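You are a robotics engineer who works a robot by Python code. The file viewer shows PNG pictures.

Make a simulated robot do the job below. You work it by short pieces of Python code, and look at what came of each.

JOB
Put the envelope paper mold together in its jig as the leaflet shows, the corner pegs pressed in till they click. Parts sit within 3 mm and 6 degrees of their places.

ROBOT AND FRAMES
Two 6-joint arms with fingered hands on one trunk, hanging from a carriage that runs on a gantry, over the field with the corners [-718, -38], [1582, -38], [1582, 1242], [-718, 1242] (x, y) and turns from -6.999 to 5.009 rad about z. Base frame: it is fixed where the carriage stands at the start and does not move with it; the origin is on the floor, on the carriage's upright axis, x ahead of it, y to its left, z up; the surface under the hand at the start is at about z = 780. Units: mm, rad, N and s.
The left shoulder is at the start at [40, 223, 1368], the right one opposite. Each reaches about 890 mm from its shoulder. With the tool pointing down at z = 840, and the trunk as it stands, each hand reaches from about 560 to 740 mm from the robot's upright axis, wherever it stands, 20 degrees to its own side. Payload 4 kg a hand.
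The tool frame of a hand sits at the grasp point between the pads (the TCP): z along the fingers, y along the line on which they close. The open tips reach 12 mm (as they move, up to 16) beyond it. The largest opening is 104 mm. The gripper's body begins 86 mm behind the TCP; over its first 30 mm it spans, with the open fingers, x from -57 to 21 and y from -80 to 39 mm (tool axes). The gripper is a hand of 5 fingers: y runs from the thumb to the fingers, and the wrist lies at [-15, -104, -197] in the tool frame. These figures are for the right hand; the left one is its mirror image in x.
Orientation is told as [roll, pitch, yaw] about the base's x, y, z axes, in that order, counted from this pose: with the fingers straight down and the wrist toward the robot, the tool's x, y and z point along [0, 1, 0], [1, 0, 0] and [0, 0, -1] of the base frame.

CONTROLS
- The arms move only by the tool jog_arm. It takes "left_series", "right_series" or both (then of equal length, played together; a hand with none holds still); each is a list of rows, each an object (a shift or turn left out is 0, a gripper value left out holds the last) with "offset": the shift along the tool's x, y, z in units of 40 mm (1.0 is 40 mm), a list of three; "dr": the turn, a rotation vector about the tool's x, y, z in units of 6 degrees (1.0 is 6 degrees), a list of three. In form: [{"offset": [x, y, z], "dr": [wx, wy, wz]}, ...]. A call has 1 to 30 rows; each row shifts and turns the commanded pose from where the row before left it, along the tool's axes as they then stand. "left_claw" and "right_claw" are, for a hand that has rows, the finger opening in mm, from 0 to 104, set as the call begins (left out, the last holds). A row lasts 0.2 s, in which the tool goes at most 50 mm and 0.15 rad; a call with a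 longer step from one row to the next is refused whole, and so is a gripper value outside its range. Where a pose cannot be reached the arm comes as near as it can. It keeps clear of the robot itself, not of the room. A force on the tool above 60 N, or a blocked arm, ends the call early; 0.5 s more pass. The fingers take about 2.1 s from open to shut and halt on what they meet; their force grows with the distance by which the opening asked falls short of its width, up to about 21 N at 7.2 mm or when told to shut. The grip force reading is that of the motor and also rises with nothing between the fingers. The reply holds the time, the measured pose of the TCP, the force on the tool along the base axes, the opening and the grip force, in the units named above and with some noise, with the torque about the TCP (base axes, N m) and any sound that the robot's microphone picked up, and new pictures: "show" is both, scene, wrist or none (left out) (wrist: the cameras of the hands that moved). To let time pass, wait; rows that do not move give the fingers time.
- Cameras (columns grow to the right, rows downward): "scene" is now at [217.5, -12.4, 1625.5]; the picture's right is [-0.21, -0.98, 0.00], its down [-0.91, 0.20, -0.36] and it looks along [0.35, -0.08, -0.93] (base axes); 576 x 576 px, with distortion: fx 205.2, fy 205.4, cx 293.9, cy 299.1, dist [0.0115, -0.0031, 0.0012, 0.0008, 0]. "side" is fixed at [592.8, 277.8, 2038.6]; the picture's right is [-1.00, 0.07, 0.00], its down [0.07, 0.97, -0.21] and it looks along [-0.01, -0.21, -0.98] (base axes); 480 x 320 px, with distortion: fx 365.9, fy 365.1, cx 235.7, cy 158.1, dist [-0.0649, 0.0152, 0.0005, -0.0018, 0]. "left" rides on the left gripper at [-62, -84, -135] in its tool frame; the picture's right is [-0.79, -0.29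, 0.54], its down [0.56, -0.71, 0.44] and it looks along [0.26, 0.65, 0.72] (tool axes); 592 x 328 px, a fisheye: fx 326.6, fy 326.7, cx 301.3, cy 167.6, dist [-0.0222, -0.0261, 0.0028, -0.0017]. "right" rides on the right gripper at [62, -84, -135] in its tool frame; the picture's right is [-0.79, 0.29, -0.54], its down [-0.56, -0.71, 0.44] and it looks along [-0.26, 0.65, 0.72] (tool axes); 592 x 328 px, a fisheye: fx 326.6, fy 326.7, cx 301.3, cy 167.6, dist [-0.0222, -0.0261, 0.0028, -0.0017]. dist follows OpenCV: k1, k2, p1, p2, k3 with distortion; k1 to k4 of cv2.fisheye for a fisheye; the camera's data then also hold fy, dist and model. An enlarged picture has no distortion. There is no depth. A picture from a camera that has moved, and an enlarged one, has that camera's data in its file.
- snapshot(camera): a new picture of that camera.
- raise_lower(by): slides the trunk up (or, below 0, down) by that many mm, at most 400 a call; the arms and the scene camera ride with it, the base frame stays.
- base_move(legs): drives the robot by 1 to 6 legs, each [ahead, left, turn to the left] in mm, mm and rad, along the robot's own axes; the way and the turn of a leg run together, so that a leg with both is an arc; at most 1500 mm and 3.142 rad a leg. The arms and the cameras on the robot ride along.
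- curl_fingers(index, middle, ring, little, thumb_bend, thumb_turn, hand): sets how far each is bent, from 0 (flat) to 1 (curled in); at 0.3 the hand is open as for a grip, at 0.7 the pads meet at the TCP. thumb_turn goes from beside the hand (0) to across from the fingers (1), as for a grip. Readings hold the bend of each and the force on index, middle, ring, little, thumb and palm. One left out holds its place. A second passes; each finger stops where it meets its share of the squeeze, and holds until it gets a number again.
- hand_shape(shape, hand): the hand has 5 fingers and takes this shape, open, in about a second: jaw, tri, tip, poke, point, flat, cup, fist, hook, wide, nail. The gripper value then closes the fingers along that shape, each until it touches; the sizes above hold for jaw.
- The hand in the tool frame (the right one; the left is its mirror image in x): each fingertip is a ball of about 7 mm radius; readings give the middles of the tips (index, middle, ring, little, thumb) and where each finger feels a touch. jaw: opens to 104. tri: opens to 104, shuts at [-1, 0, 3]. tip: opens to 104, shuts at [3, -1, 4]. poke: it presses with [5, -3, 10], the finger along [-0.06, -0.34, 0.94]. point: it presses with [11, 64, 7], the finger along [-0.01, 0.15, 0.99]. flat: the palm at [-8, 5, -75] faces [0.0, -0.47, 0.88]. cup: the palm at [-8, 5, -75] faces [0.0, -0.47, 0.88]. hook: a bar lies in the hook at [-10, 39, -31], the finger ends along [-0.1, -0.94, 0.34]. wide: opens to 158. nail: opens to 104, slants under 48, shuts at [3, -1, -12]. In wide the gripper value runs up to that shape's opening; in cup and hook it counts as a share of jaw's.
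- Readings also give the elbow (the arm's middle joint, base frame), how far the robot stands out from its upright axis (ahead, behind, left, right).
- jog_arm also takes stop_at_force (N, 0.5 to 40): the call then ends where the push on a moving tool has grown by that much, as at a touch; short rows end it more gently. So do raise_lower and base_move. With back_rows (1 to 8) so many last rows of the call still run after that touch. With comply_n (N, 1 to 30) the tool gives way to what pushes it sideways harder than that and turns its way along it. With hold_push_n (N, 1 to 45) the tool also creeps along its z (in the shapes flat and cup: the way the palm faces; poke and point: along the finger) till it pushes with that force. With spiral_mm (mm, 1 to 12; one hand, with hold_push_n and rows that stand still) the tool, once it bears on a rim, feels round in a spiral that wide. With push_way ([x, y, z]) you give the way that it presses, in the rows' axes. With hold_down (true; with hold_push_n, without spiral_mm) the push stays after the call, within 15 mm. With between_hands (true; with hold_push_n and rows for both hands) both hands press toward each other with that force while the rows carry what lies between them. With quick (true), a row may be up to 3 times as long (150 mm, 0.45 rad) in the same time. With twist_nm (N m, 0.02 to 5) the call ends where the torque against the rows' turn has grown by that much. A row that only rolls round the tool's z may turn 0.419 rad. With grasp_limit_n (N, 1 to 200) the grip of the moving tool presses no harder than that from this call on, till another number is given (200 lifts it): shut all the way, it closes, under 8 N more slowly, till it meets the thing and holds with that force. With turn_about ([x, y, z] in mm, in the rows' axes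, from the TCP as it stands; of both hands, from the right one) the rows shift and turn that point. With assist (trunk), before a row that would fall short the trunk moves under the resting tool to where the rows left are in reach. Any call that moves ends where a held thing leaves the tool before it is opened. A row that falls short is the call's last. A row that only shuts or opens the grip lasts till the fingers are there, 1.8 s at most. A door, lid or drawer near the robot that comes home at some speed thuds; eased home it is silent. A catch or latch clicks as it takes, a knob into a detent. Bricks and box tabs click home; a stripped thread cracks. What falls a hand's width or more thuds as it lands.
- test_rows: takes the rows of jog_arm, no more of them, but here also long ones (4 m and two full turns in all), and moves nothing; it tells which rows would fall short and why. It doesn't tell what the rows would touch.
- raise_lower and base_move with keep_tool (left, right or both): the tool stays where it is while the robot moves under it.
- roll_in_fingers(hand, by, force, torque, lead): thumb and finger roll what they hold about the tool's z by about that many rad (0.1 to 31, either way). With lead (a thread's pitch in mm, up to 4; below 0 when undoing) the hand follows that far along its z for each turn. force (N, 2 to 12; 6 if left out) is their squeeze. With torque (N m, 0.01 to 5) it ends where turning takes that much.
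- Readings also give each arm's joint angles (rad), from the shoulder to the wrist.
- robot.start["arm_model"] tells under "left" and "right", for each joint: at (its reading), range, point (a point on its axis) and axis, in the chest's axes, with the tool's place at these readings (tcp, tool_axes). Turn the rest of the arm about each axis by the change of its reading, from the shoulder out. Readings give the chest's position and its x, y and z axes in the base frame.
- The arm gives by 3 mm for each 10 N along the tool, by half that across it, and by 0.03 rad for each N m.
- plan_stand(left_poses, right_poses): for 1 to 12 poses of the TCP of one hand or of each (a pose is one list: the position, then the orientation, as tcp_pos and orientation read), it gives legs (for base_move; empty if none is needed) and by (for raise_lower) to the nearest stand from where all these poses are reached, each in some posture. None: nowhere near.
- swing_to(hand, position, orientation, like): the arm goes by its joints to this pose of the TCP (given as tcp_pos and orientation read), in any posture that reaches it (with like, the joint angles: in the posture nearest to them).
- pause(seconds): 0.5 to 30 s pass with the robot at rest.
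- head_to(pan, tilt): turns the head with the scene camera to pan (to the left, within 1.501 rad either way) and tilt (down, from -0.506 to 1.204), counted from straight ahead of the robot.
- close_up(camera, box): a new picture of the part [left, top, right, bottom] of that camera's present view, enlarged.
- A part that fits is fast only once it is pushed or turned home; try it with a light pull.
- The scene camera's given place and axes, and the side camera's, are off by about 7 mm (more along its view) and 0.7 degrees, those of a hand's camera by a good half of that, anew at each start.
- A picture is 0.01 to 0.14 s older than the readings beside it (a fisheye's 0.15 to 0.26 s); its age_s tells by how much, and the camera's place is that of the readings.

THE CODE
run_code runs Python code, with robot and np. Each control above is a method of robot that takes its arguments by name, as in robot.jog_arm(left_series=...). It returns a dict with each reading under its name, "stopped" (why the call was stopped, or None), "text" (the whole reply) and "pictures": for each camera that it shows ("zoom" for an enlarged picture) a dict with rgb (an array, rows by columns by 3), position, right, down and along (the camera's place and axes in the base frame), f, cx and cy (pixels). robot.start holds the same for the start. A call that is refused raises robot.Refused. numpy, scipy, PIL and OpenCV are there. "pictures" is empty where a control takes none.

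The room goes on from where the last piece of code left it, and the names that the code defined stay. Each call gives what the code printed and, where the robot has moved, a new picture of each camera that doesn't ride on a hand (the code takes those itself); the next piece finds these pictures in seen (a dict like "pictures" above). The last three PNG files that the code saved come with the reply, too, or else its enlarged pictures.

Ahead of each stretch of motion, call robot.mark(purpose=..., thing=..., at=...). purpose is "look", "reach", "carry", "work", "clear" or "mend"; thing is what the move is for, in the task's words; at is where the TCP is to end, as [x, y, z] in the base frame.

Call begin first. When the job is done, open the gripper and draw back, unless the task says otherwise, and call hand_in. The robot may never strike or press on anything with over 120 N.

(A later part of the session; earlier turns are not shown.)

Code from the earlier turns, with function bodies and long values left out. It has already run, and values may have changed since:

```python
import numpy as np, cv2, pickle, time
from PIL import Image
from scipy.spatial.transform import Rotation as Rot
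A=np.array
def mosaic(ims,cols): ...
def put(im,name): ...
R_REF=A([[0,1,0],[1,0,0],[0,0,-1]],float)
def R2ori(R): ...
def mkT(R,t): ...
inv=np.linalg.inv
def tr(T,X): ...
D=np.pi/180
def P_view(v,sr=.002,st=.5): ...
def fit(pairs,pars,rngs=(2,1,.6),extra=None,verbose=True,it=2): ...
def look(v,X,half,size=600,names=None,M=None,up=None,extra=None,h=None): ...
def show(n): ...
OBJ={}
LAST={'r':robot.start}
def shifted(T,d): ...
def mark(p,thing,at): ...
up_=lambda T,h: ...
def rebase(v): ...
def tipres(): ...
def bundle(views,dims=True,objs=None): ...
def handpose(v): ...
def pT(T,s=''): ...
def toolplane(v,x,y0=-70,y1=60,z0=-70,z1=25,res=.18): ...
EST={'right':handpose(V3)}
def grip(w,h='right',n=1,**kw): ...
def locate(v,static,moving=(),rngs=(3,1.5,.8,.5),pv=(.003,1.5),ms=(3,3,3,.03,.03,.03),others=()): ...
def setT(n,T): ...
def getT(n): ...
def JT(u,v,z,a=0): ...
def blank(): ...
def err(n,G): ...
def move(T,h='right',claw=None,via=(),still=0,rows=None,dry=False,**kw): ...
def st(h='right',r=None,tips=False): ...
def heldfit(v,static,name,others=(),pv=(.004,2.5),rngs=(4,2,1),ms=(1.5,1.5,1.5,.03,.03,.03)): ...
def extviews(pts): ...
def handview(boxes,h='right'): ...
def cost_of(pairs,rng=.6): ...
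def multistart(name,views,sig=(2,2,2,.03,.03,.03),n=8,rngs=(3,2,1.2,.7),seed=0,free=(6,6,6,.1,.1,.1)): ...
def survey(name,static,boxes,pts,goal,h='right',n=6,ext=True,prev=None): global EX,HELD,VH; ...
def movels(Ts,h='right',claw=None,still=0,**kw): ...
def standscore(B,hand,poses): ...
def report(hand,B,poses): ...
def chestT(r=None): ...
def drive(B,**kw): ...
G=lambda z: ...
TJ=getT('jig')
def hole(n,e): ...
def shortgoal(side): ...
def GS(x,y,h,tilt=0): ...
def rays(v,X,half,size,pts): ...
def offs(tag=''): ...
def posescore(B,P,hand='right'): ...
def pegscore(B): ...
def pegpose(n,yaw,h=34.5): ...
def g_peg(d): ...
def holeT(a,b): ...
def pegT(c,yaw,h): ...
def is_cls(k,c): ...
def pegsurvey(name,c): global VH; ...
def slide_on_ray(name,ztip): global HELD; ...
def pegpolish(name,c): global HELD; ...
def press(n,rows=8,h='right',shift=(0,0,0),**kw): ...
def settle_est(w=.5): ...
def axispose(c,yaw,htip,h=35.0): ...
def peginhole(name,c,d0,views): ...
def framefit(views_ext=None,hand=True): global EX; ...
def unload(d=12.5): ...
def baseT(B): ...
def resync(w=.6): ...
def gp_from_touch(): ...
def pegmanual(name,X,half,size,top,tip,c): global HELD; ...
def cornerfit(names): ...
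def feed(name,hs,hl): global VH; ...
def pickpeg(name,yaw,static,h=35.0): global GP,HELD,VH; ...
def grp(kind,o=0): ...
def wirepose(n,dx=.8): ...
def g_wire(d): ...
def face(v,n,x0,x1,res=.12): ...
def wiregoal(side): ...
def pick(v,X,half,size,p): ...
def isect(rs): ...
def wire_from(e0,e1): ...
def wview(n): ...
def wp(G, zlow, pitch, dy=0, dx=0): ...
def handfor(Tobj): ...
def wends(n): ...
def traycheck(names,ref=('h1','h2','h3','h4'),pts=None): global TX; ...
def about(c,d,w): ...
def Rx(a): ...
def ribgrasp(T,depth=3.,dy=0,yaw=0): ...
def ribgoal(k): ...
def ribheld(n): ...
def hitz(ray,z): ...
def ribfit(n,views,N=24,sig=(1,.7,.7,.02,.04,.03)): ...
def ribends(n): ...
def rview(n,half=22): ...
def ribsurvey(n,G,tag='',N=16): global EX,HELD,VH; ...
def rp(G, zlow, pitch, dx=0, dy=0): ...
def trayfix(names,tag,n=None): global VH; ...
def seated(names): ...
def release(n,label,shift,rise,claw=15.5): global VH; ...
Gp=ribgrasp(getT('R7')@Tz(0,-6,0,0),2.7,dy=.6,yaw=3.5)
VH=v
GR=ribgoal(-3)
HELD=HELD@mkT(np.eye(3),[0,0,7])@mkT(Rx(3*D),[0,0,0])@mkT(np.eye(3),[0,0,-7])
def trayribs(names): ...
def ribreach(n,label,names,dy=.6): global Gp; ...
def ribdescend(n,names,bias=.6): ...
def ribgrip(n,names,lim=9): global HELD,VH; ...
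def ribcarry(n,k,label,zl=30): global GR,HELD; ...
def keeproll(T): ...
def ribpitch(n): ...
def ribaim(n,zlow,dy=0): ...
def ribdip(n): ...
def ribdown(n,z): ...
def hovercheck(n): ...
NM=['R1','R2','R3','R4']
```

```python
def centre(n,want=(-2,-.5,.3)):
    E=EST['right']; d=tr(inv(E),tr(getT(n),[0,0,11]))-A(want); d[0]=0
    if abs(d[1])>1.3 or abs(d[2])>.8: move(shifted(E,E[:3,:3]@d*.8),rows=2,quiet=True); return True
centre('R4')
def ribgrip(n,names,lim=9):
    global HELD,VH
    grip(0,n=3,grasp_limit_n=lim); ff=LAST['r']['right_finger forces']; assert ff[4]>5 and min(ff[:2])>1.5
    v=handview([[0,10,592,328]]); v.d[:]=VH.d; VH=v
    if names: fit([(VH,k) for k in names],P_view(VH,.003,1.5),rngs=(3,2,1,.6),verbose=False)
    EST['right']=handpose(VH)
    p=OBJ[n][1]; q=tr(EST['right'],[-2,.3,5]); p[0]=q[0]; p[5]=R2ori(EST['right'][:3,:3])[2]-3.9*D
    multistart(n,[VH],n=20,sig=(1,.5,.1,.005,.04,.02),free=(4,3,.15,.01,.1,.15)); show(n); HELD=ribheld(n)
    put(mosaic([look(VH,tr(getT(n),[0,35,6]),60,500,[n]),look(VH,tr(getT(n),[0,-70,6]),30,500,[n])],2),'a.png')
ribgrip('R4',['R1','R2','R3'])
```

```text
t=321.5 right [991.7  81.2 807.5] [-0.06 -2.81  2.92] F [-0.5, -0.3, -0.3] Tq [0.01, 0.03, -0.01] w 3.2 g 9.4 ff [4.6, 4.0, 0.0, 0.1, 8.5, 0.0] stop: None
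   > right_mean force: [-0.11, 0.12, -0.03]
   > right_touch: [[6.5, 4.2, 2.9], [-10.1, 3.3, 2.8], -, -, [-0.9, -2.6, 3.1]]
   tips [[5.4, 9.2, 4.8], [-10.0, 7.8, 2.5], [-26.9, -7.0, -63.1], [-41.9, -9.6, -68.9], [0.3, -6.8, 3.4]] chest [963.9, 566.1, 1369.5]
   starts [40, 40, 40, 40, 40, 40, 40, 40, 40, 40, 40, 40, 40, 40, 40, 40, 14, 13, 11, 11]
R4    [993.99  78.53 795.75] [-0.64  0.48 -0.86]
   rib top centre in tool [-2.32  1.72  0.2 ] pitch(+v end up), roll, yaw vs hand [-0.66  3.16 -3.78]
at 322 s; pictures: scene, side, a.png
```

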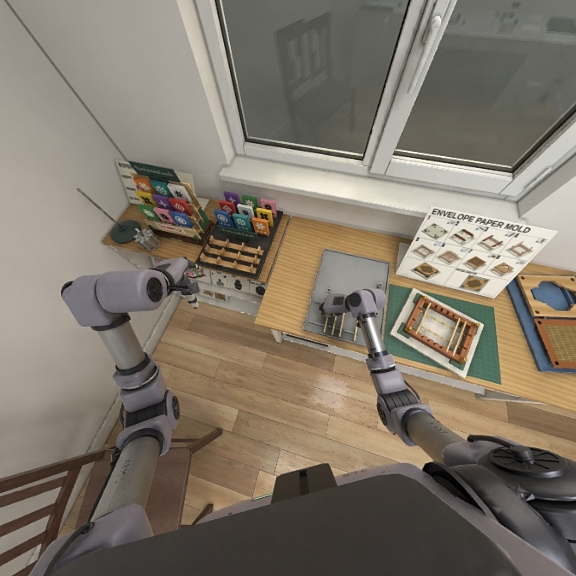

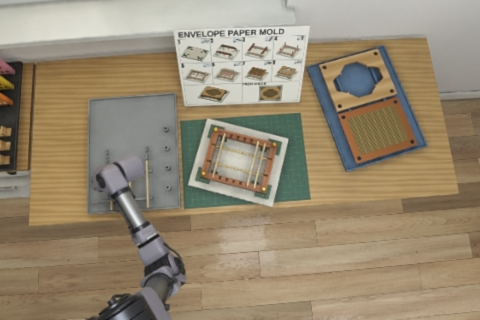

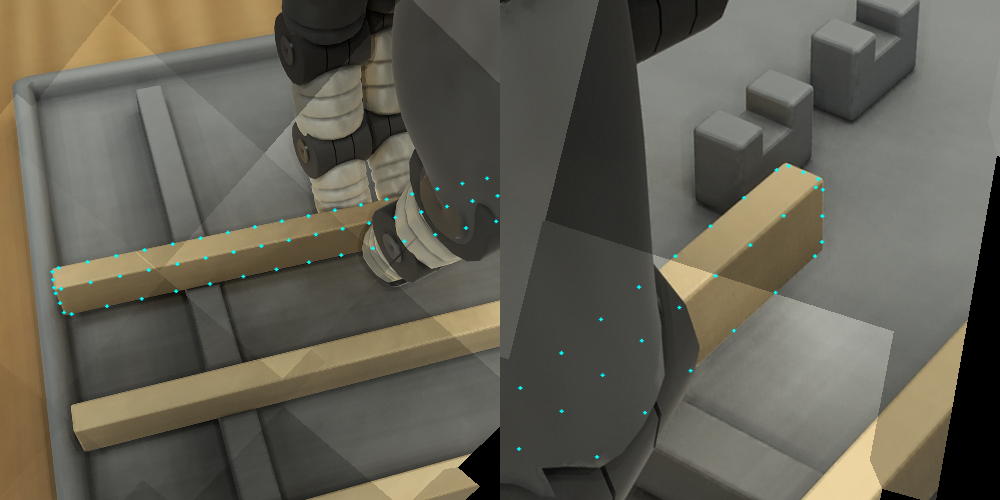

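```python
HELD=HELD@mkT(Rx(-.5*D),[-.6,0,0])
e=ribcarry('R4',-1,'fourth rib')
def sane(e,zlo=14,zhi=26): return abs(e[0])<4 and abs(e[1])<4 and zlo<e[2]<zhi and abs(e[3]/D+1.8)<2.5 and abs(e[5]/D)<2.5
put(np.array(Image.open('a.png')),'b.png')
if sane(e): e=ribdip('R4')
```

```text
[528.07  31.18 838.52] [ -0.64  -3.1  -14.86]
sim ok True min margin 0.50 min sv 0.161 max step 0.21 end [-0.26  1.11  1.02  2.11 -1.1  -1.76] sv end 0.16
17 rows: every row is in reach
t=326.3 right [527.3  31.1 842.3] [ -0.74  -3.21 -14.67] F [-0.6, 0.6, -0.2] Tq [0.0, 0.01, 0.0] w 1.8 g 8.9 ff [4.7, 3.8, 0.0, 0.0, 8.3, 0.0] stop: None
   > right_mean force: [-0.09, 0.12, -0.08]
   > right_touch: [[7.0, 3.5, 4.6], [-10.1, 3.7, 2.8], -, -, [0.0, -2.3, 2.8]]
   starts [126, 126, 126, 126, 126, 126, 126, 125, 125, 125, 125, 125, 125, 125, 125, 85]
fit n=1538 med=0.66 sigma, 0.114 mm, inl 0.90
   matches [('right', 59), ('scene', 63), ('side', 42)]
   error of R4 xyz [-0.36 -0.71 21.63] rx ry rz [-0.81 -2.29  0.93]
   hand vis [527.16  30.9  841.23] [ -0.71  -3.41 -14.55]
   rib top centre in tool [-2.53  1.06  0.19] pitch(+v end up), roll, yaw vs hand [-0.26  1.17 -3.17]
   bottom ends [array([-22.93, -81.79,  36.26]), array([-26.28,  79.96,  33.96])]
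   R4 hover cmd [528.56  29.79 840.17] read-cmd [-1.26  1.31  2.13] est-cmd [-1.4   1.11  1.06]
t=327.8 right [528.5  30.6 831.6] [ -1.09  -2.35 -15.7 ] F [0.7, 0.2, 1.1] Tq [0.03, 0.02, 0.01] w 1.8 g 9.0 ff [4.6, 3.7, 0.0, 0.1, 8.5, 0.0] stop: None
   > right_mean force: [0.09, 0.22, 0.0]
   > right_touch: [[7.1, 3.8, 3.3], [-9.9, 3.0, 3.7], -, -, [-1.4, -2.0, 2.9]]
   starts [130, 130, 130, 130, 130, 130, 130, 130, 130, 130, 130, 130, 130, 74, 74, 47]
fit n=1536 med=0.66 sigma, 0.108 mm, inl 0.90
   matches [('right', 59), ('scene', 57), ('side', 51)]
   error of R4 xyz [ 0.2  -0.22 11.72] rx ry rz [-1.23 -1.29 -0.13]
   hand vis [528.13  31.19 831.32] [ -1.1   -2.4  -15.66]
   rib top centre in tool [-2.5   1.05  0.19] pitch(+v end up), roll, yaw vs hand [-0.23  1.17 -3.11]
   bottom ends [array([-23.85, -81.3 ,  26.93]), array([-24.22,  80.46,  23.46])]
   R4 dip cmd [529.41  30.38 829.2 ] read-cmd [-0.91  0.22  2.4 ] est-cmd [-1.28  0.81  2.12]
at 328 s; pictures: scene, side, b.png, a.png
```

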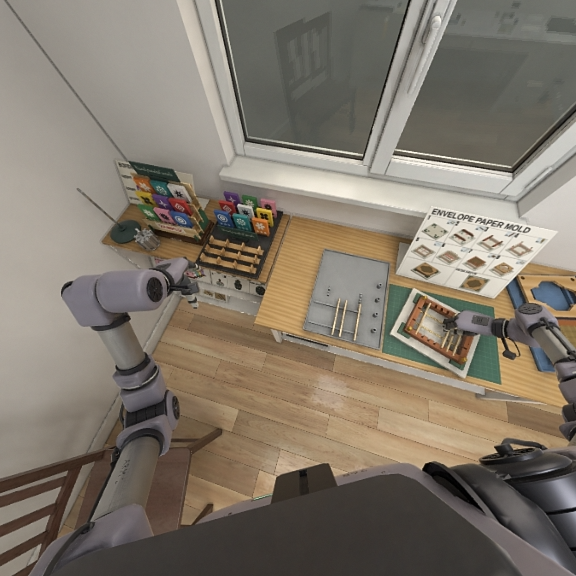

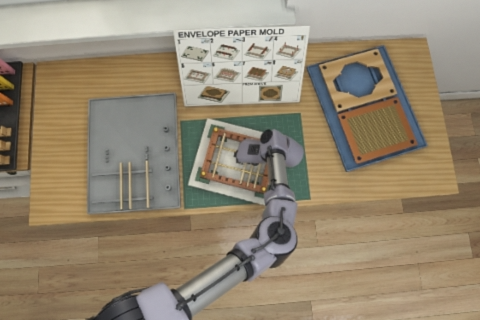

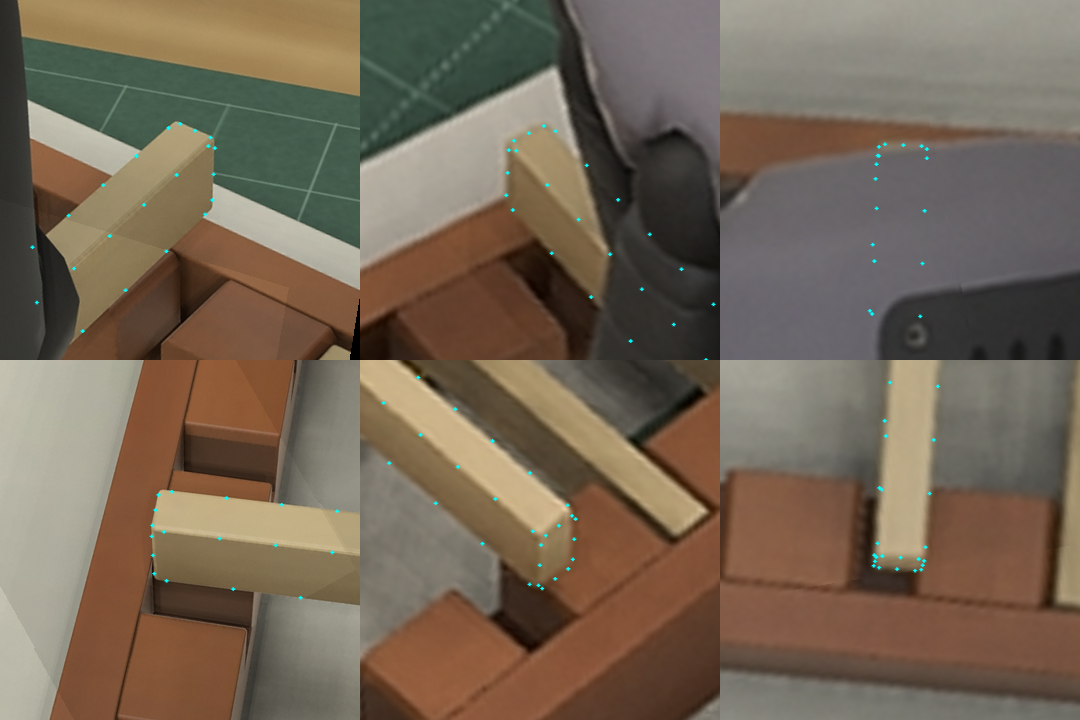

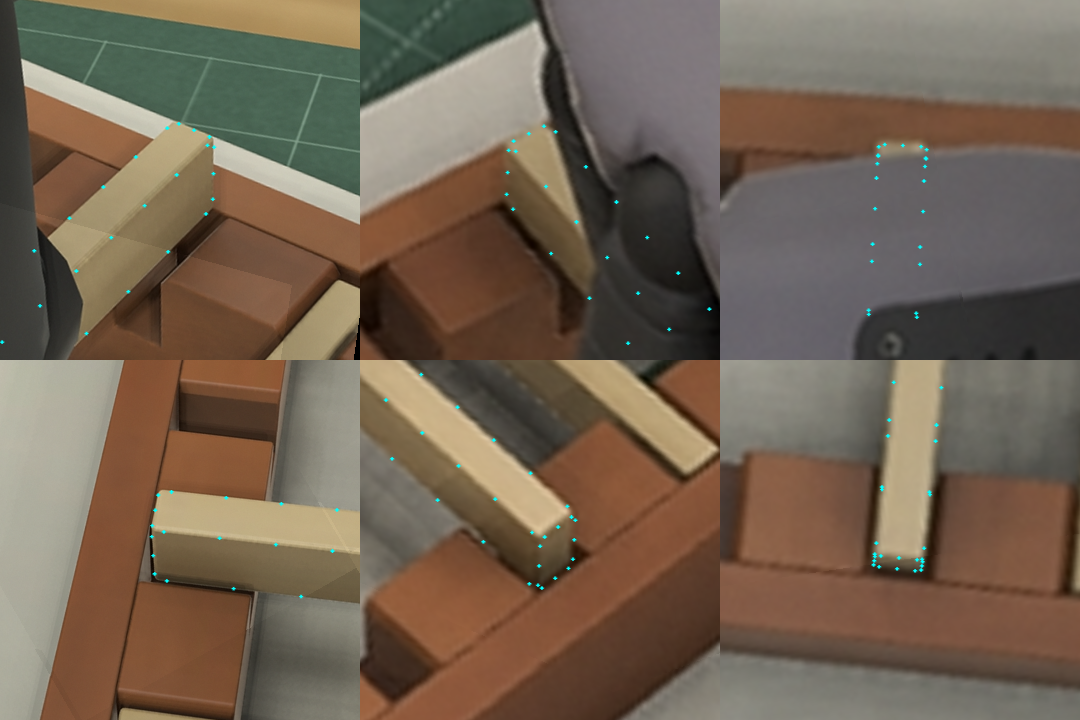

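```python
def endsz(n): return [tr(inv(TJ),tr(getT(n),[0,s*80.9,0]))[2] for s in(-1,1)]
def finish(n,label,z=14.7):
    e=ribdown(n,z); put(np.array(Image.open('a.png')),'b.png')
    if max(endsz(n))<21.5 and abs(LAST['r']['right_mean force'][2])<2.5:
        y=tr(HELD,[0,0,8])[1]; release(n,label,float(np.clip(1.9+y,0,4)),2.0,14.5); return True
    print('NOT released'); return False
finish('R4','fourth rib')
```

```text
t=329.3 right [528.   31.1 823.6] [ -1.26  -1.95 -15.64] F [-0.6, 0.3, -0.4] Tq [-0.01, 0.01, -0.02] w 1.8 g 9.3 ff [4.8, 3.7, 0.0, 0.0, 8.4, 0.0] stop: None
   > right_mean force: [-0.08, -0.41, 0.1]
   > right_touch: [[6.6, 4.0, 3.9], [-10.1, 2.5, 2.6], -, -, [-0.9, -1.8, 3.1]]
   starts [107, 107, 107, 107, 107, 107, 107, 107, 107, 107, 107, 107, 107, 75, 71, 47]
fit n=1507 med=0.66 sigma, 0.111 mm, inl 0.91
   matches [('right', 52), ('scene', 48), ('side', 41)]
   error of R4 xyz [-0.28 -0.29  3.03] rx ry rz [-1.63 -1.54 -0.09]
   hand vis [527.67  31.31 822.54] [ -1.38  -2.05 -15.57]
   rib top centre in tool [-2.47  0.99  0.1 ] pitch(+v end up), roll, yaw vs hand [-0.36  0.59 -3.17]
   bottom ends [array([-24.31, -81.37,  18.82]), array([-24.74,  80.37,  14.2 ])]
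   R4 down cmd [529.37  30.85 820.54] read-cmd [-1.37  0.25  3.06] est-cmd [-1.69  0.46  2.  ]
t=330.6 right [531.2  29.1 823.7] [ -1.38  -2.01 -15.58] F [1.7, -0.6, 1.1] Tq [0.04, 0.02, 0.0] w 15.1 g 0.1 ff [0.0, 0.0, 0.0, 0.0, 0.8, 0.1] stop: None
   > right_mean force: [-0.14, 0.06, 0.08]
   > right_touch: [-, -, -, -, [0.4, -24.3, 1.9]]
   tips [[6.5, 14.3, 5.0], [-10.2, 14.1, 4.3], [-26.1, -6.7, -58.8], [-41.7, -8.4, -65.2], [0.0, -15.1, 3.0]]
   starts [40, 38, 38, 37, 37, 36, 36, 35, 35, 35]
   error of R4 xyz [ 0.05 -0.67 -0.19] rx ry rz [-0.35  0.22 -0.34]
   bottom ends [array([-24.28, -81.78,  13.78]), array([-24.09,  80.02,  12.79])]
at 331 s; pictures: scene, side, b.png, a.png
```

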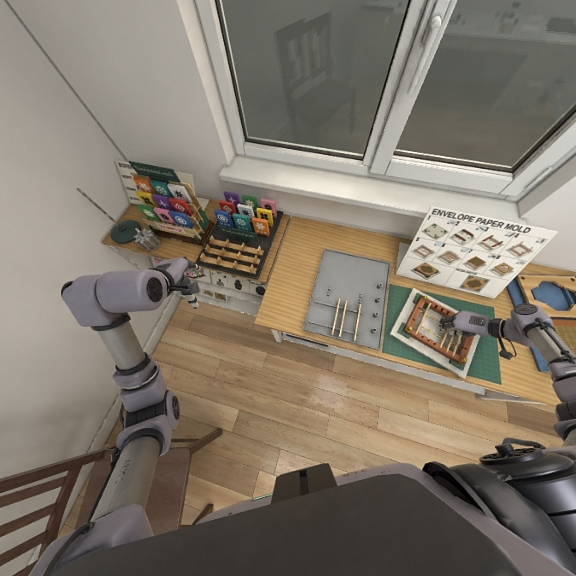

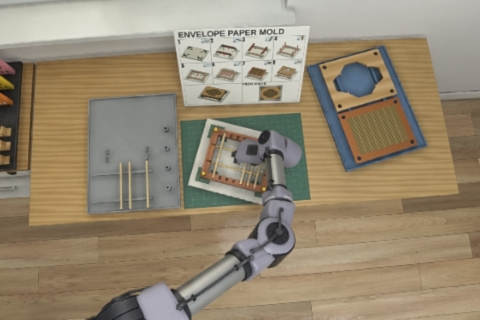

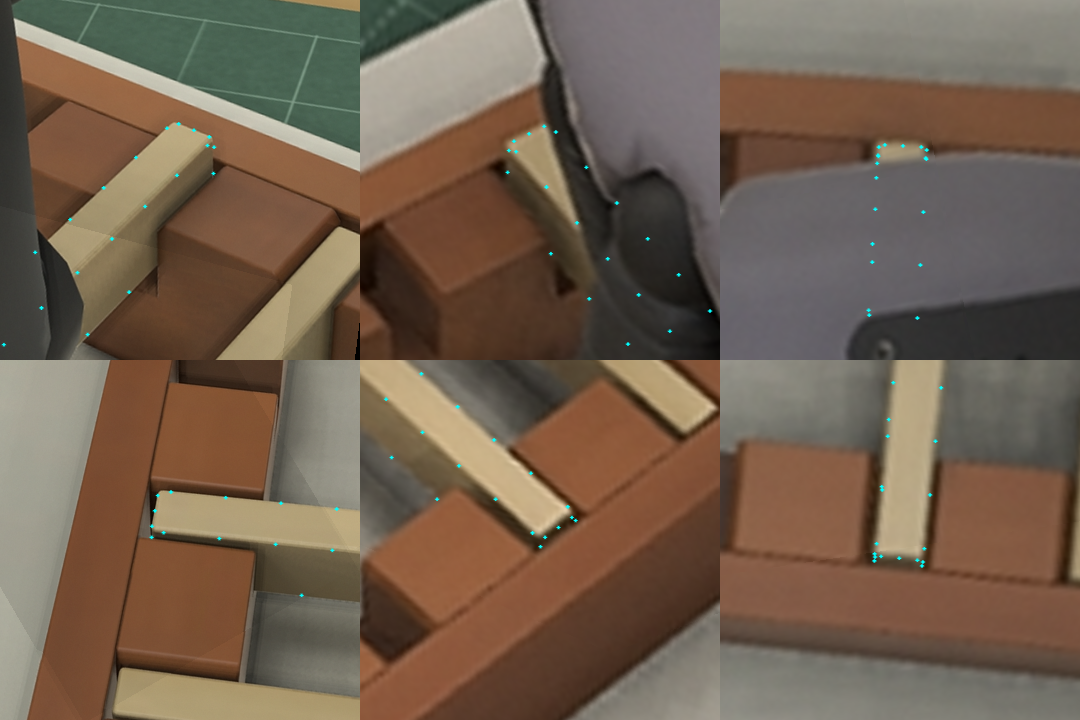

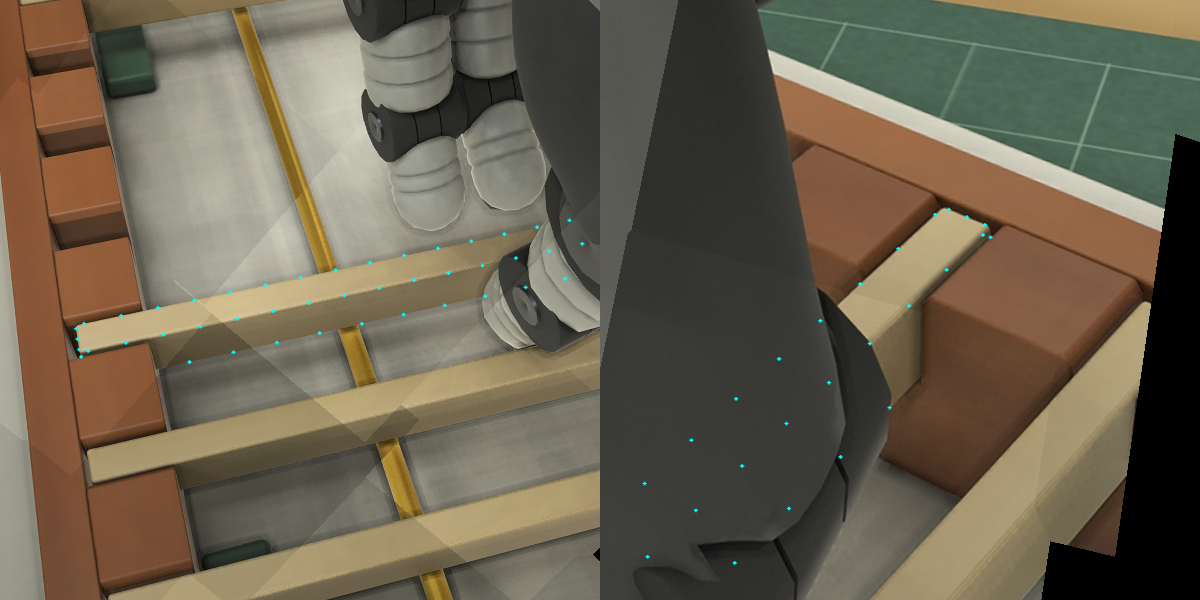

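```python
def ribreach(n,label,names,dy=.6,du=0):
    global Gp
    Gp=ribgrasp(getT(n),2.7,dy=dy,yaw=3.3); pT(Gp); mark('reach',label,Gp)
    E=EST['right']; a0=shifted(up_(E,4),TJ[:3,0]*du); a=a0.copy(); a[2,3]=866; b=Gp.copy(); b[2,3]=860
    assert move(up_(Gp,19),via=[a0,a,b],blend=[1,20,22],dry=True)
    r=move(up_(Gp,19),via=[a0,a,b],blend=[1,20,22],still=3,v0=4)
    trayfix(names,'hover',n)
PLACED=[('R7',-3),('R5',-2),('R4',-1),('R6',3)]
NM=['R1','R2','R3','h1','h2']
ribreach('R3','fifth rib',NM,dy=.5,du=.7); hovercheck('R3')
X=seated(PLACED)
ribdescend('R3',NM,bias=0)
```

```text
[961.56  80.36 806.96] [-0.  -3.   3.3]
sim ok True min margin 0.54 min sv 0.164 max step 0.20 end [ 0.03  0.19  1.7   0.82 -1.42 -1.12] sv end 0.44
16 rows: every row is in reach
t=334.5 right [960.8  82.8 826.7] [ 0.23 -2.75  3.27] F [-0.4, 0.4, 0.4] Tq [0.02, 0.04, 0.02] w 15.8 g 0.1 ff [0.0, 0.0, 0.0, 0.0, 0.0, 0.1] stop: None
   > right_mean force: [0.19, -0.31, 0.38]
fit n=183 med=0.74 sigma, 0.050 mm, inl 1.00
   matches [('right', 'R1', 44), ('right', 'R2', 60), ('right', 'R3', 54), ('right', 'h1', 25)] d [-0.     0.002 -0.001  0.728  1.243  1.486]
   hand vis [961.3   80.88 825.66] [ 0.11 -2.77  3.26]
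   hand read [960.8  82.8 826.7] [ 0.23 -2.75  3.27]
   hover cmd [963.06  79.92 824.9 ] read-cmd [-2.26  2.88  1.8 ] est-cmd [-1.76  0.96  0.76]
   tips [[6.5, 14.3, 5.0], [-10.2, 14.1, 4.3], [-25.8, -6.6, -55.1], [-42.0, -8.7, -62.1], [0.0, -15.1, 3.0]]
   rib top centre in tool [-2.55 -1.63 19.07]
   starts [150, 150, 149, 149, 149]
   error of R7 xyz [-0.42  0.56  0.37] rx ry rz [ 0.25  0.51 -0.13]
   bottom ends [array([-72.46, -80.93,  13.48]), array([-72.86,  80.87,  14.17])]
   starts [169, 169, 169, 169, 169]
   error of R5 xyz [-0.38  0.51  0.18] rx ry rz [ 0.17  0.01 -0.08]
   bottom ends [array([-48.36, -80.96,  13.41]), array([-48.9 ,  80.84,  13.88])]
   starts [172, 172, 172, 172, 171]
   error of R4 xyz [ 0.06 -0.54  0.08] rx ry rz [ 0.15 -0.8  -0.11]
   bottom ends [array([-23.96, -81.99,  13.34]), array([-24.4 ,  79.8 ,  13.77])]
   starts [154, 153, 153, 153, 133]
   error of R6 xyz [ 0.93  1.17 -0.03] rx ry rz [ 0.17 -4.88 -0.02]
   bottom ends [array([ 73.04, -80.21,  13.25]), array([72.32, 81.59, 13.74])]
t=336.2 right [961.   82.3 807.2] [ 0.23 -2.75  3.27] F [-0.4, 0.0, -0.3] Tq [0.02, -0.02, 0.0] w 15.8 g 0.1 ff [0.0, 0.0, 0.0, 0.1, 0.0, 0.1] stop: None
   > right_mean force: [-0.21, -0.04, 0.28]
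fit n=165 med=0.72 sigma, 0.046 mm, inl 1.00
   matches [('right', 'R1', 40), ('right', 'R2', 64), ('right', 'R3', 58), ('right', 'h1', 3)] d [-0.001  0.001 -0.001  0.553  1.026  1.134]
   hand vis [961.2   80.74 806.31] [ 0.14 -2.73  3.23]
   hand read [961.   82.3 807.2] [ 0.23 -2.75  3.27]
   down cmd [963.32  79.4  806.2 ] read-cmd [-2.32  2.9   1.  ] est-cmd [-2.12  1.34  0.11]
   tips [[6.5, 14.3, 5.0], [-10.2, 14.1, 4.3], [-25.8, -6.6, -55.1], [-42.0, -8.7, -62.1], [0.0, -15.1, 3.0]]
   rib top centre in tool [-2.37 -0.59 -0.26]
at 336 s; pictures: scene, side, b.png, a.png
```

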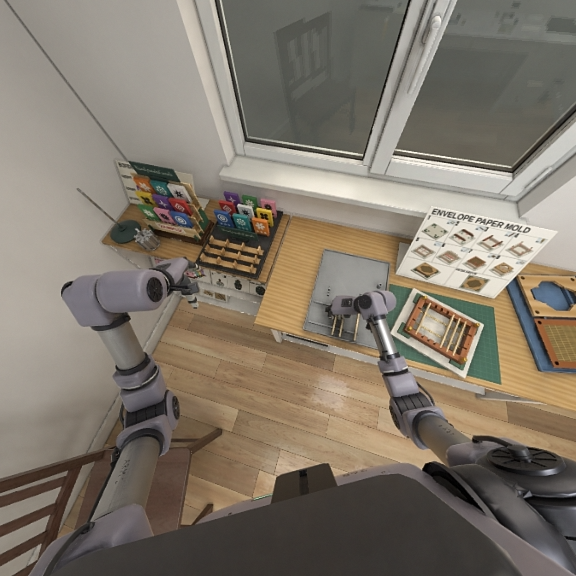

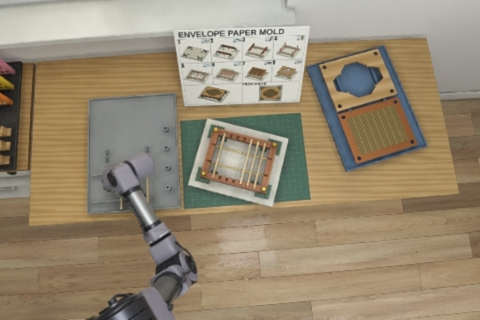

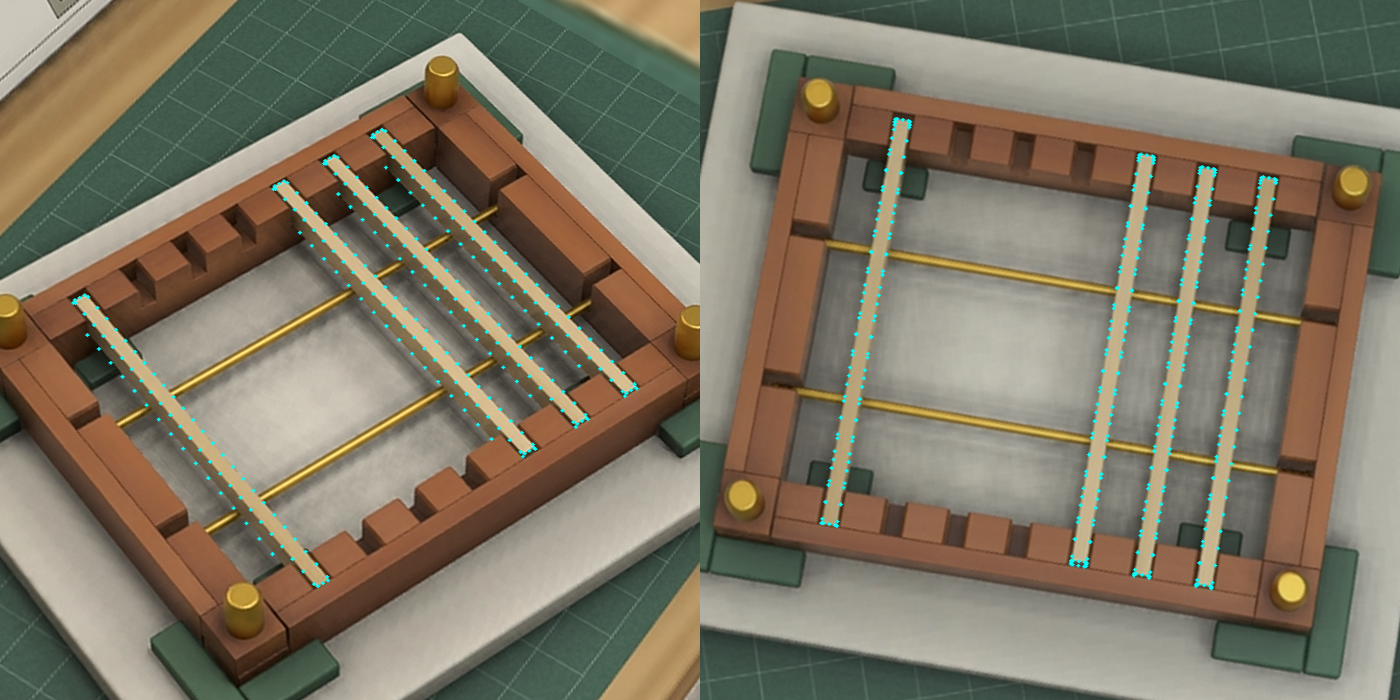

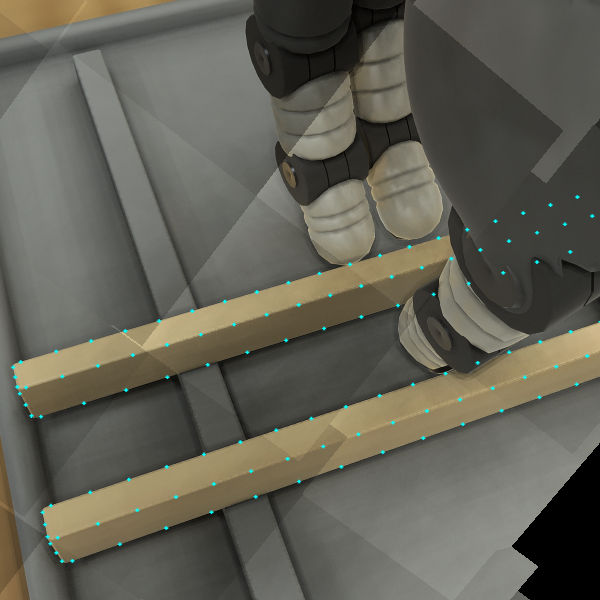

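```python
ribgrip('R3',['R1','R2'])
def heldok():
    w=Rot.from_matrix(R_REF@HELD[:3,:3]).as_rotvec()/D; p=tr(HELD,[0,0,11]); assert abs(p[1]-.8)<2 and abs(p[2])<2 and abs(w[0]+1)<2.5 and abs(w[2]+3.8)<2.5 and abs(w[1]-2.5)<3.5,(p,w)
heldok()
HELD=HELD@mkT(np.eye(3),[-.6,0,0])
e=ribcarry('R3',0,'fifth rib',zl=29)
put(np.array(Image.open('a.png')),'b.png')
if sane(e): e=ribdip('R3')
```

```text
t=337.7 right [960.8  82.4 807.1] [ 0.23 -2.75  3.27] F [0.7, 0.2, -0.3] Tq [-0.03, 0.04, 0.0] w 2.2 g 8.9 ff [4.6, 3.4, 0.1, 0.0, 7.8, 0.0] stop: None
   > right_mean force: [0.17, -0.01, 0.1]
   > right_touch: [[5.7, 2.4, 3.2], [-10.1, 1.7, 3.2], -, -, [0.3, -3.3, 2.7]]
   tips [[6.4, 7.2, 3.6], [-10.7, 6.1, 3.9], [-25.5, -7.0, -60.2], [-43.0, -8.5, -65.2], [0.1, -8.6, 2.9]] chest [963.9, 566.1, 1369.5]
   starts [43, 42, 42, 41, 41, 14, 13, 13, 13, 12, 12, 12, 12, 12, 12, 8, 7, 5, 4, 4]
R3    [961.15  78.4  795.8 ] [-0.44 -0.59  2.82]
   rib top centre in tool [-2.42 -0.1  -0.48] pitch(+v end up), roll, yaw vs hand [-0.6   2.25 -0.42]
Traceback (most recent call last):
  File "code159", line 4, in <module>
    heldok()
    ~~~~~~^^
  File "code159", line 3, in heldok
    w=Rot.from_matrix(R_REF@HELD[:3,:3]).as_rotvec()/D; p=tr(HELD,[0,0,11]); assert abs(p[1]-.8)<2 and abs(p[2])<2 and abs(w[0]+1)<2.5 and abs(w[2]+3.8)<2.5 and abs(w[1]-2.5)<3.5,(p,w)
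                                                                                    ^^^^^^^^^^^^^^^^^^^^^^^^^^^^^^^^^^^^^^^^^^^^^^^^^^^^^^^^^^^^^^^^^^^^^^^^^^^^^^^^^^^^^^^^^^^^^^
AssertionError: (array([-2.417, -0.095, -0.482]), array([-0.597,  2.254, -0.417]))
at 338 s; pictures: scene, side, a.png
```

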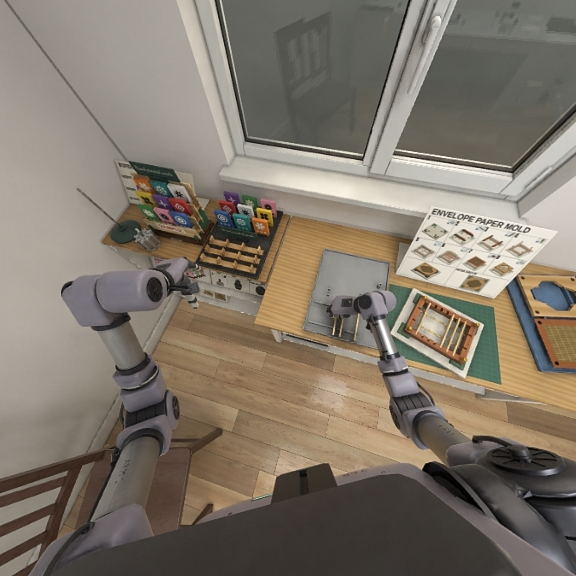

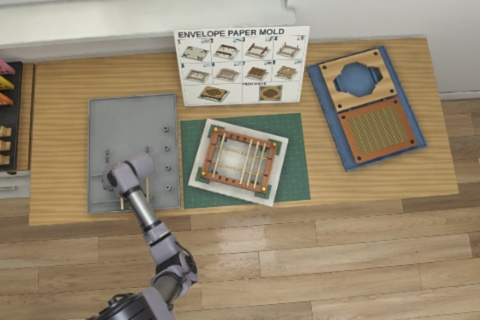

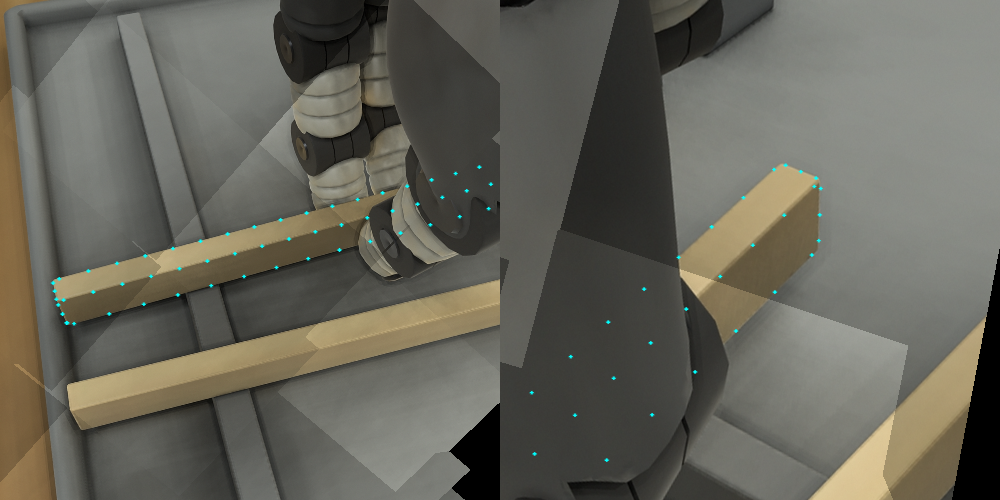

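```python
def heldok():
    w=Rot.from_matrix(R_REF@HELD[:3,:3]).as_rotvec()/D; p=tr(HELD,[0,0,11]); assert abs(p[1]-.5)<2.5 and abs(p[2])<2 and abs(w[0]+1)<2.5 and abs(w[2]+3)<4 and abs(w[1]-2.5)<3.5,(p,w)
HELD=HELD@mkT(np.eye(3),[-.5,0,0])
e=ribcarry('R3',0,'fifth rib',zl=29)
put(np.array(Image.open('a.png')),'b.png')
if sane(e): e=ribdip('R3')
```

```text
[552.65  23.08 836.91] [ -1.11  -2.24 -18.22]
sim ok True min margin 0.53 min sv 0.165 max step 0.20 end [-0.32  1.12  1.16  2.07 -0.96 -1.62] sv end 0.19
16 rows: every row is in reach
t=342.1 right [553.2  22.8 837.8] [ -1.15  -2.12 -17.93] F [0.0, 0.7, 0.5] Tq [0.0, -0.01, -0.04] w 2.3 g 8.9 ff [4.8, 3.4, 0.1, 0.0, 8.0, 0.1] stop: None
   > right_mean force: [-0.17, -0.21, -0.21]
   > right_touch: [[6.0, 2.0, 3.7], [-9.6, 1.9, 2.9], -, -, [0.1, -3.4, 2.4]]
   starts [121, 121, 121, 121, 121, 121, 121, 121, 121, 121, 79, 78, 62, 58, 45, 45]
fit n=1505 med=0.69 sigma, 0.112 mm, inl 0.90
   matches [('right', 57), ('scene', 55), ('side', 43)]
   error of R3 xyz [ 0.18 -0.42 18.78] rx ry rz [-1.88 -0.19 -0.82]
   hand vis [552.46  22.73 837.82] [ -1.06  -2.08 -17.9 ]
   rib top centre in tool [-2.4  -0.39 -0.45] pitch(+v end up), roll, yaw vs hand [-0.85  1.93 -1.56]
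   bottom ends [array([ -0.85, -81.46,  34.92]), array([ 0.73, 80.25, 29.62])]
   R3 hover cmd [554.96  21.57 836.78] read-cmd [-1.76  1.23  1.02] est-cmd [-2.5   1.15  1.05]
t=343.6 right [552.   22.2 831.4] [ -0.97  -2.64 -17.42] F [-0.6, 0.2, 0.2] Tq [-0.01, -0.02, 0.0] w 1.6 g 8.9 ff [4.6, 2.9, 0.0, 0.1, 7.6, 0.1] stop: None
   > right_mean force: [0.07, 0.08, -0.37]
   > right_touch: [[5.4, 1.7, 4.0], [-10.0, 2.1, 3.1], -, -, [-1.0, -4.3, 2.8]]
   starts [125, 125, 125, 125, 125, 125, 125, 125, 125, 125, 125, 125, 125, 125, 125, 60]
fit n=1483 med=0.64 sigma, 0.108 mm, inl 0.90
   matches [('right', 58), ('scene', 60), ('side', 46)]
   error of R3 xyz [ 0.18  0.01 11.96] rx ry rz [0.13 0.26 0.53]
   hand vis [552.55  23.06 831.13] [ -0.87  -2.53 -17.43]
   rib top centre in tool [-2.69 -0.33 -0.33] pitch(+v end up), roll, yaw vs hand [ 0.99  2.8  -0.7 ]
   bottom ends [array([  1.06, -81.06,  25.26]), array([-1.2 , 80.72, 25.64])]
   R3 dip cmd [554.88  22.05 829.46] read-cmd [-2.88  0.15  1.94] est-cmd [-2.33  1.01  1.67]
at 344 s; pictures: scene, side, b.png, a.png
```

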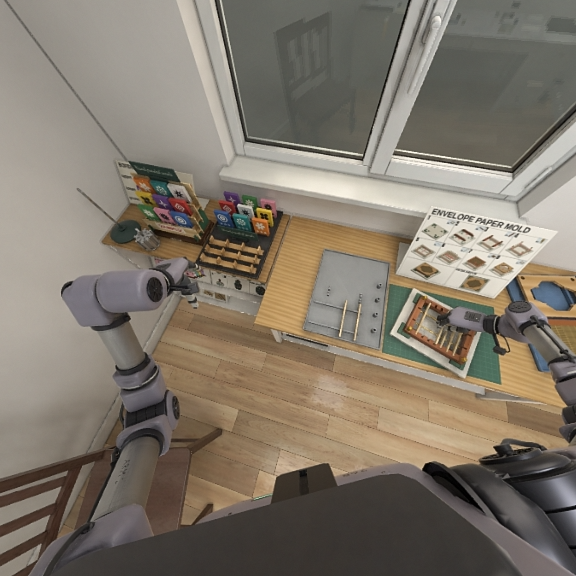

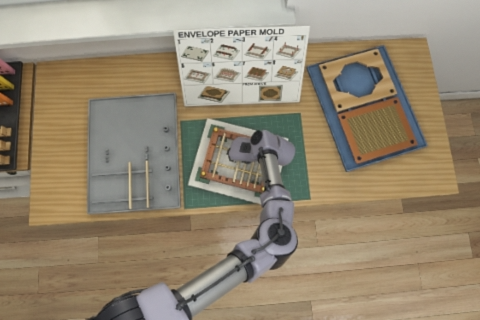

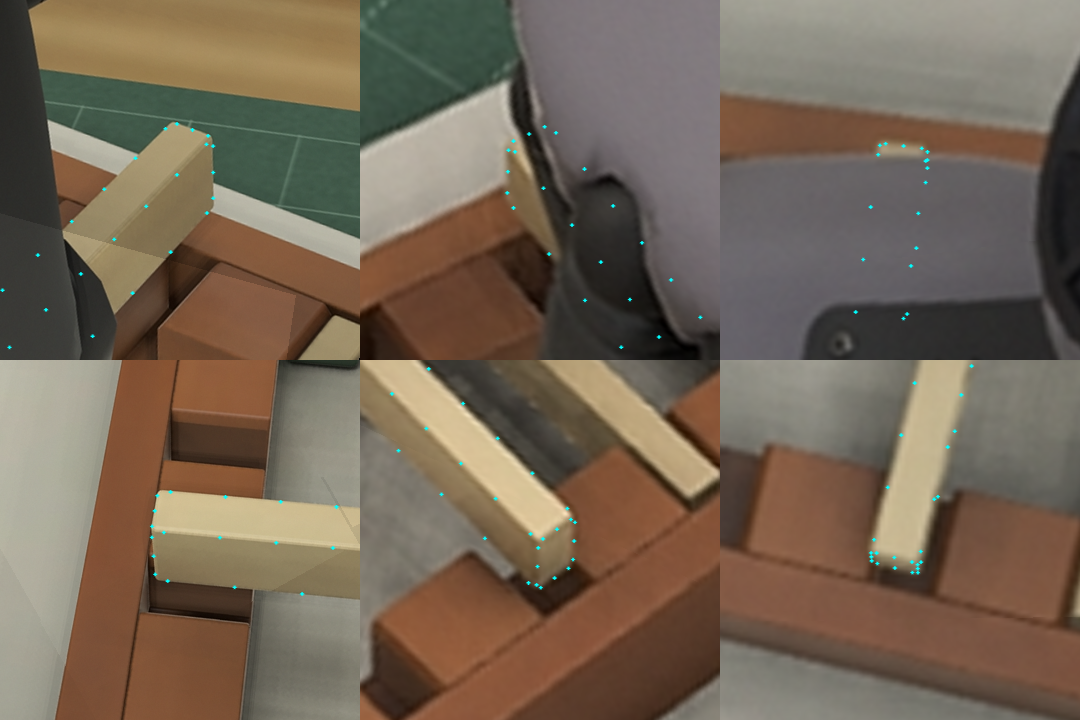

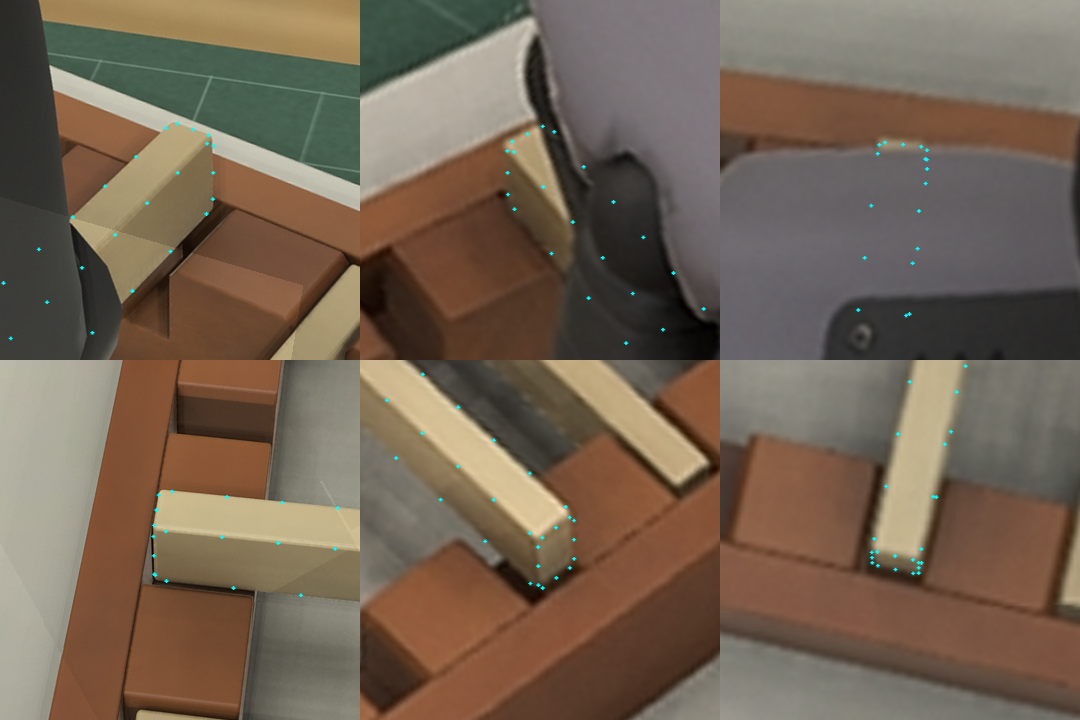

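```python
c=getT('R3')[:3,3]; E=EST['right']
Ts=[about(c,[-.1,0,0],[0,0,-.45])@E,about(c,[-.15,0,-1.2],[0,0,-.75])@E,about(c,[-.15,0.1,-3.7],[0,0,-.8])@E,about(c,[-.15,0.1,-6.5],[0,0,-.8])@E,about(c,[-.15,0.1,-8.3],[0,0,-.8])@E]
r=movels(Ts,still=3)
HELD=HELD@mkT(np.eye(3),[0,0,7])@mkT(Rx(-.8*D),[0,0,0])@mkT(np.eye(3),[0,0,-7])
e=ribsurvey('R3',GR,'down',N=24)
def letgo(n,label):
    put(np.array(Image.open('a.png')),'b.png')
    if max(endsz(n))<21.5 and abs(LAST['r']['right_mean force'][2])<2.5:
        y=tr(HELD,[0,0,8])[1]; release(n,label,float(np.clip(2.2+y,0,4)),2.4,14.5); return True
    print('NOT released'); return False
letgo('R3','fifth rib')
```

```text
t=345.3 right [552.7  23.3 822.4] [ -0.86  -2.52 -17.99] F [-0.6, 0.8, 1.0] Tq [0.01, -0.01, -0.04] w 2.5 g 8.9 ff [4.9, 3.5, 0.1, 0.0, 8.4, 0.0] stop: None
   > right_mean force: [0.04, 0.26, 0.02]
   > right_touch: [[6.2, 2.2, 3.5], [-9.5, 2.3, 2.5], -, -, [-0.8, -3.9, 3.1]]
   starts [107, 106, 106, 106, 106, 106, 106, 106, 106, 106, 106, 106, 106, 106, 106, 106, 106, 106, 106, 104, 104, 104, 65, 63]
fit n=1479 med=0.64 sigma, 0.109 mm, inl 0.90
   matches [('right', 50), ('scene', 45), ('side', 40)]
   error of R3 xyz [0.29 0.04 3.33] rx ry rz [-1.01 -0.75  0.04]
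   hand vis [552.7   23.18 822.37] [ -0.83  -2.51 -17.92]
   rib top centre in tool [-2.61 -0.48 -0.46] pitch(+v end up), roll, yaw vs hand [-0.2   1.78 -0.69]
   bottom ends [array([  0.48, -81.03,  18.25]), array([-0.38, 80.74, 15.39])]
   R3 down cmd [554.81  22.17 821.16] read-cmd [-2.11  1.13  1.24] est-cmd [-2.1   1.    1.21]
t=346.6 right [554.   23.1 824. ] [ -0.86  -2.52 -17.99] F [0.2, 1.0, 0.5] Tq [0.03, -0.01, 0.02] w 15.2 g 0.1 ff [0.0, 0.0, 0.0, 0.1, 0.2, 0.0] stop: None
   > right_mean force: [-0.09, 0.27, 0.05]
   tips [[7.3, 14.1, 4.6], [-9.4, 14.1, 2.2], [-25.4, -5.1, -59.4], [-41.9, -7.9, -65.9], [0.1, -15.4, 2.7]]
   starts [37, 37, 37, 37, 37, 37, 37, 37, 37, 37]
   error of R3 xyz [-0.55 -0.4   1.17] rx ry rz [ 0.61 -1.39  0.28]
   bottom ends [array([  0.  , -81.48,  13.79]), array([-1.58, 80.3 , 15.52])]
at 347 s; pictures: scene, side, b.png, a.png
```

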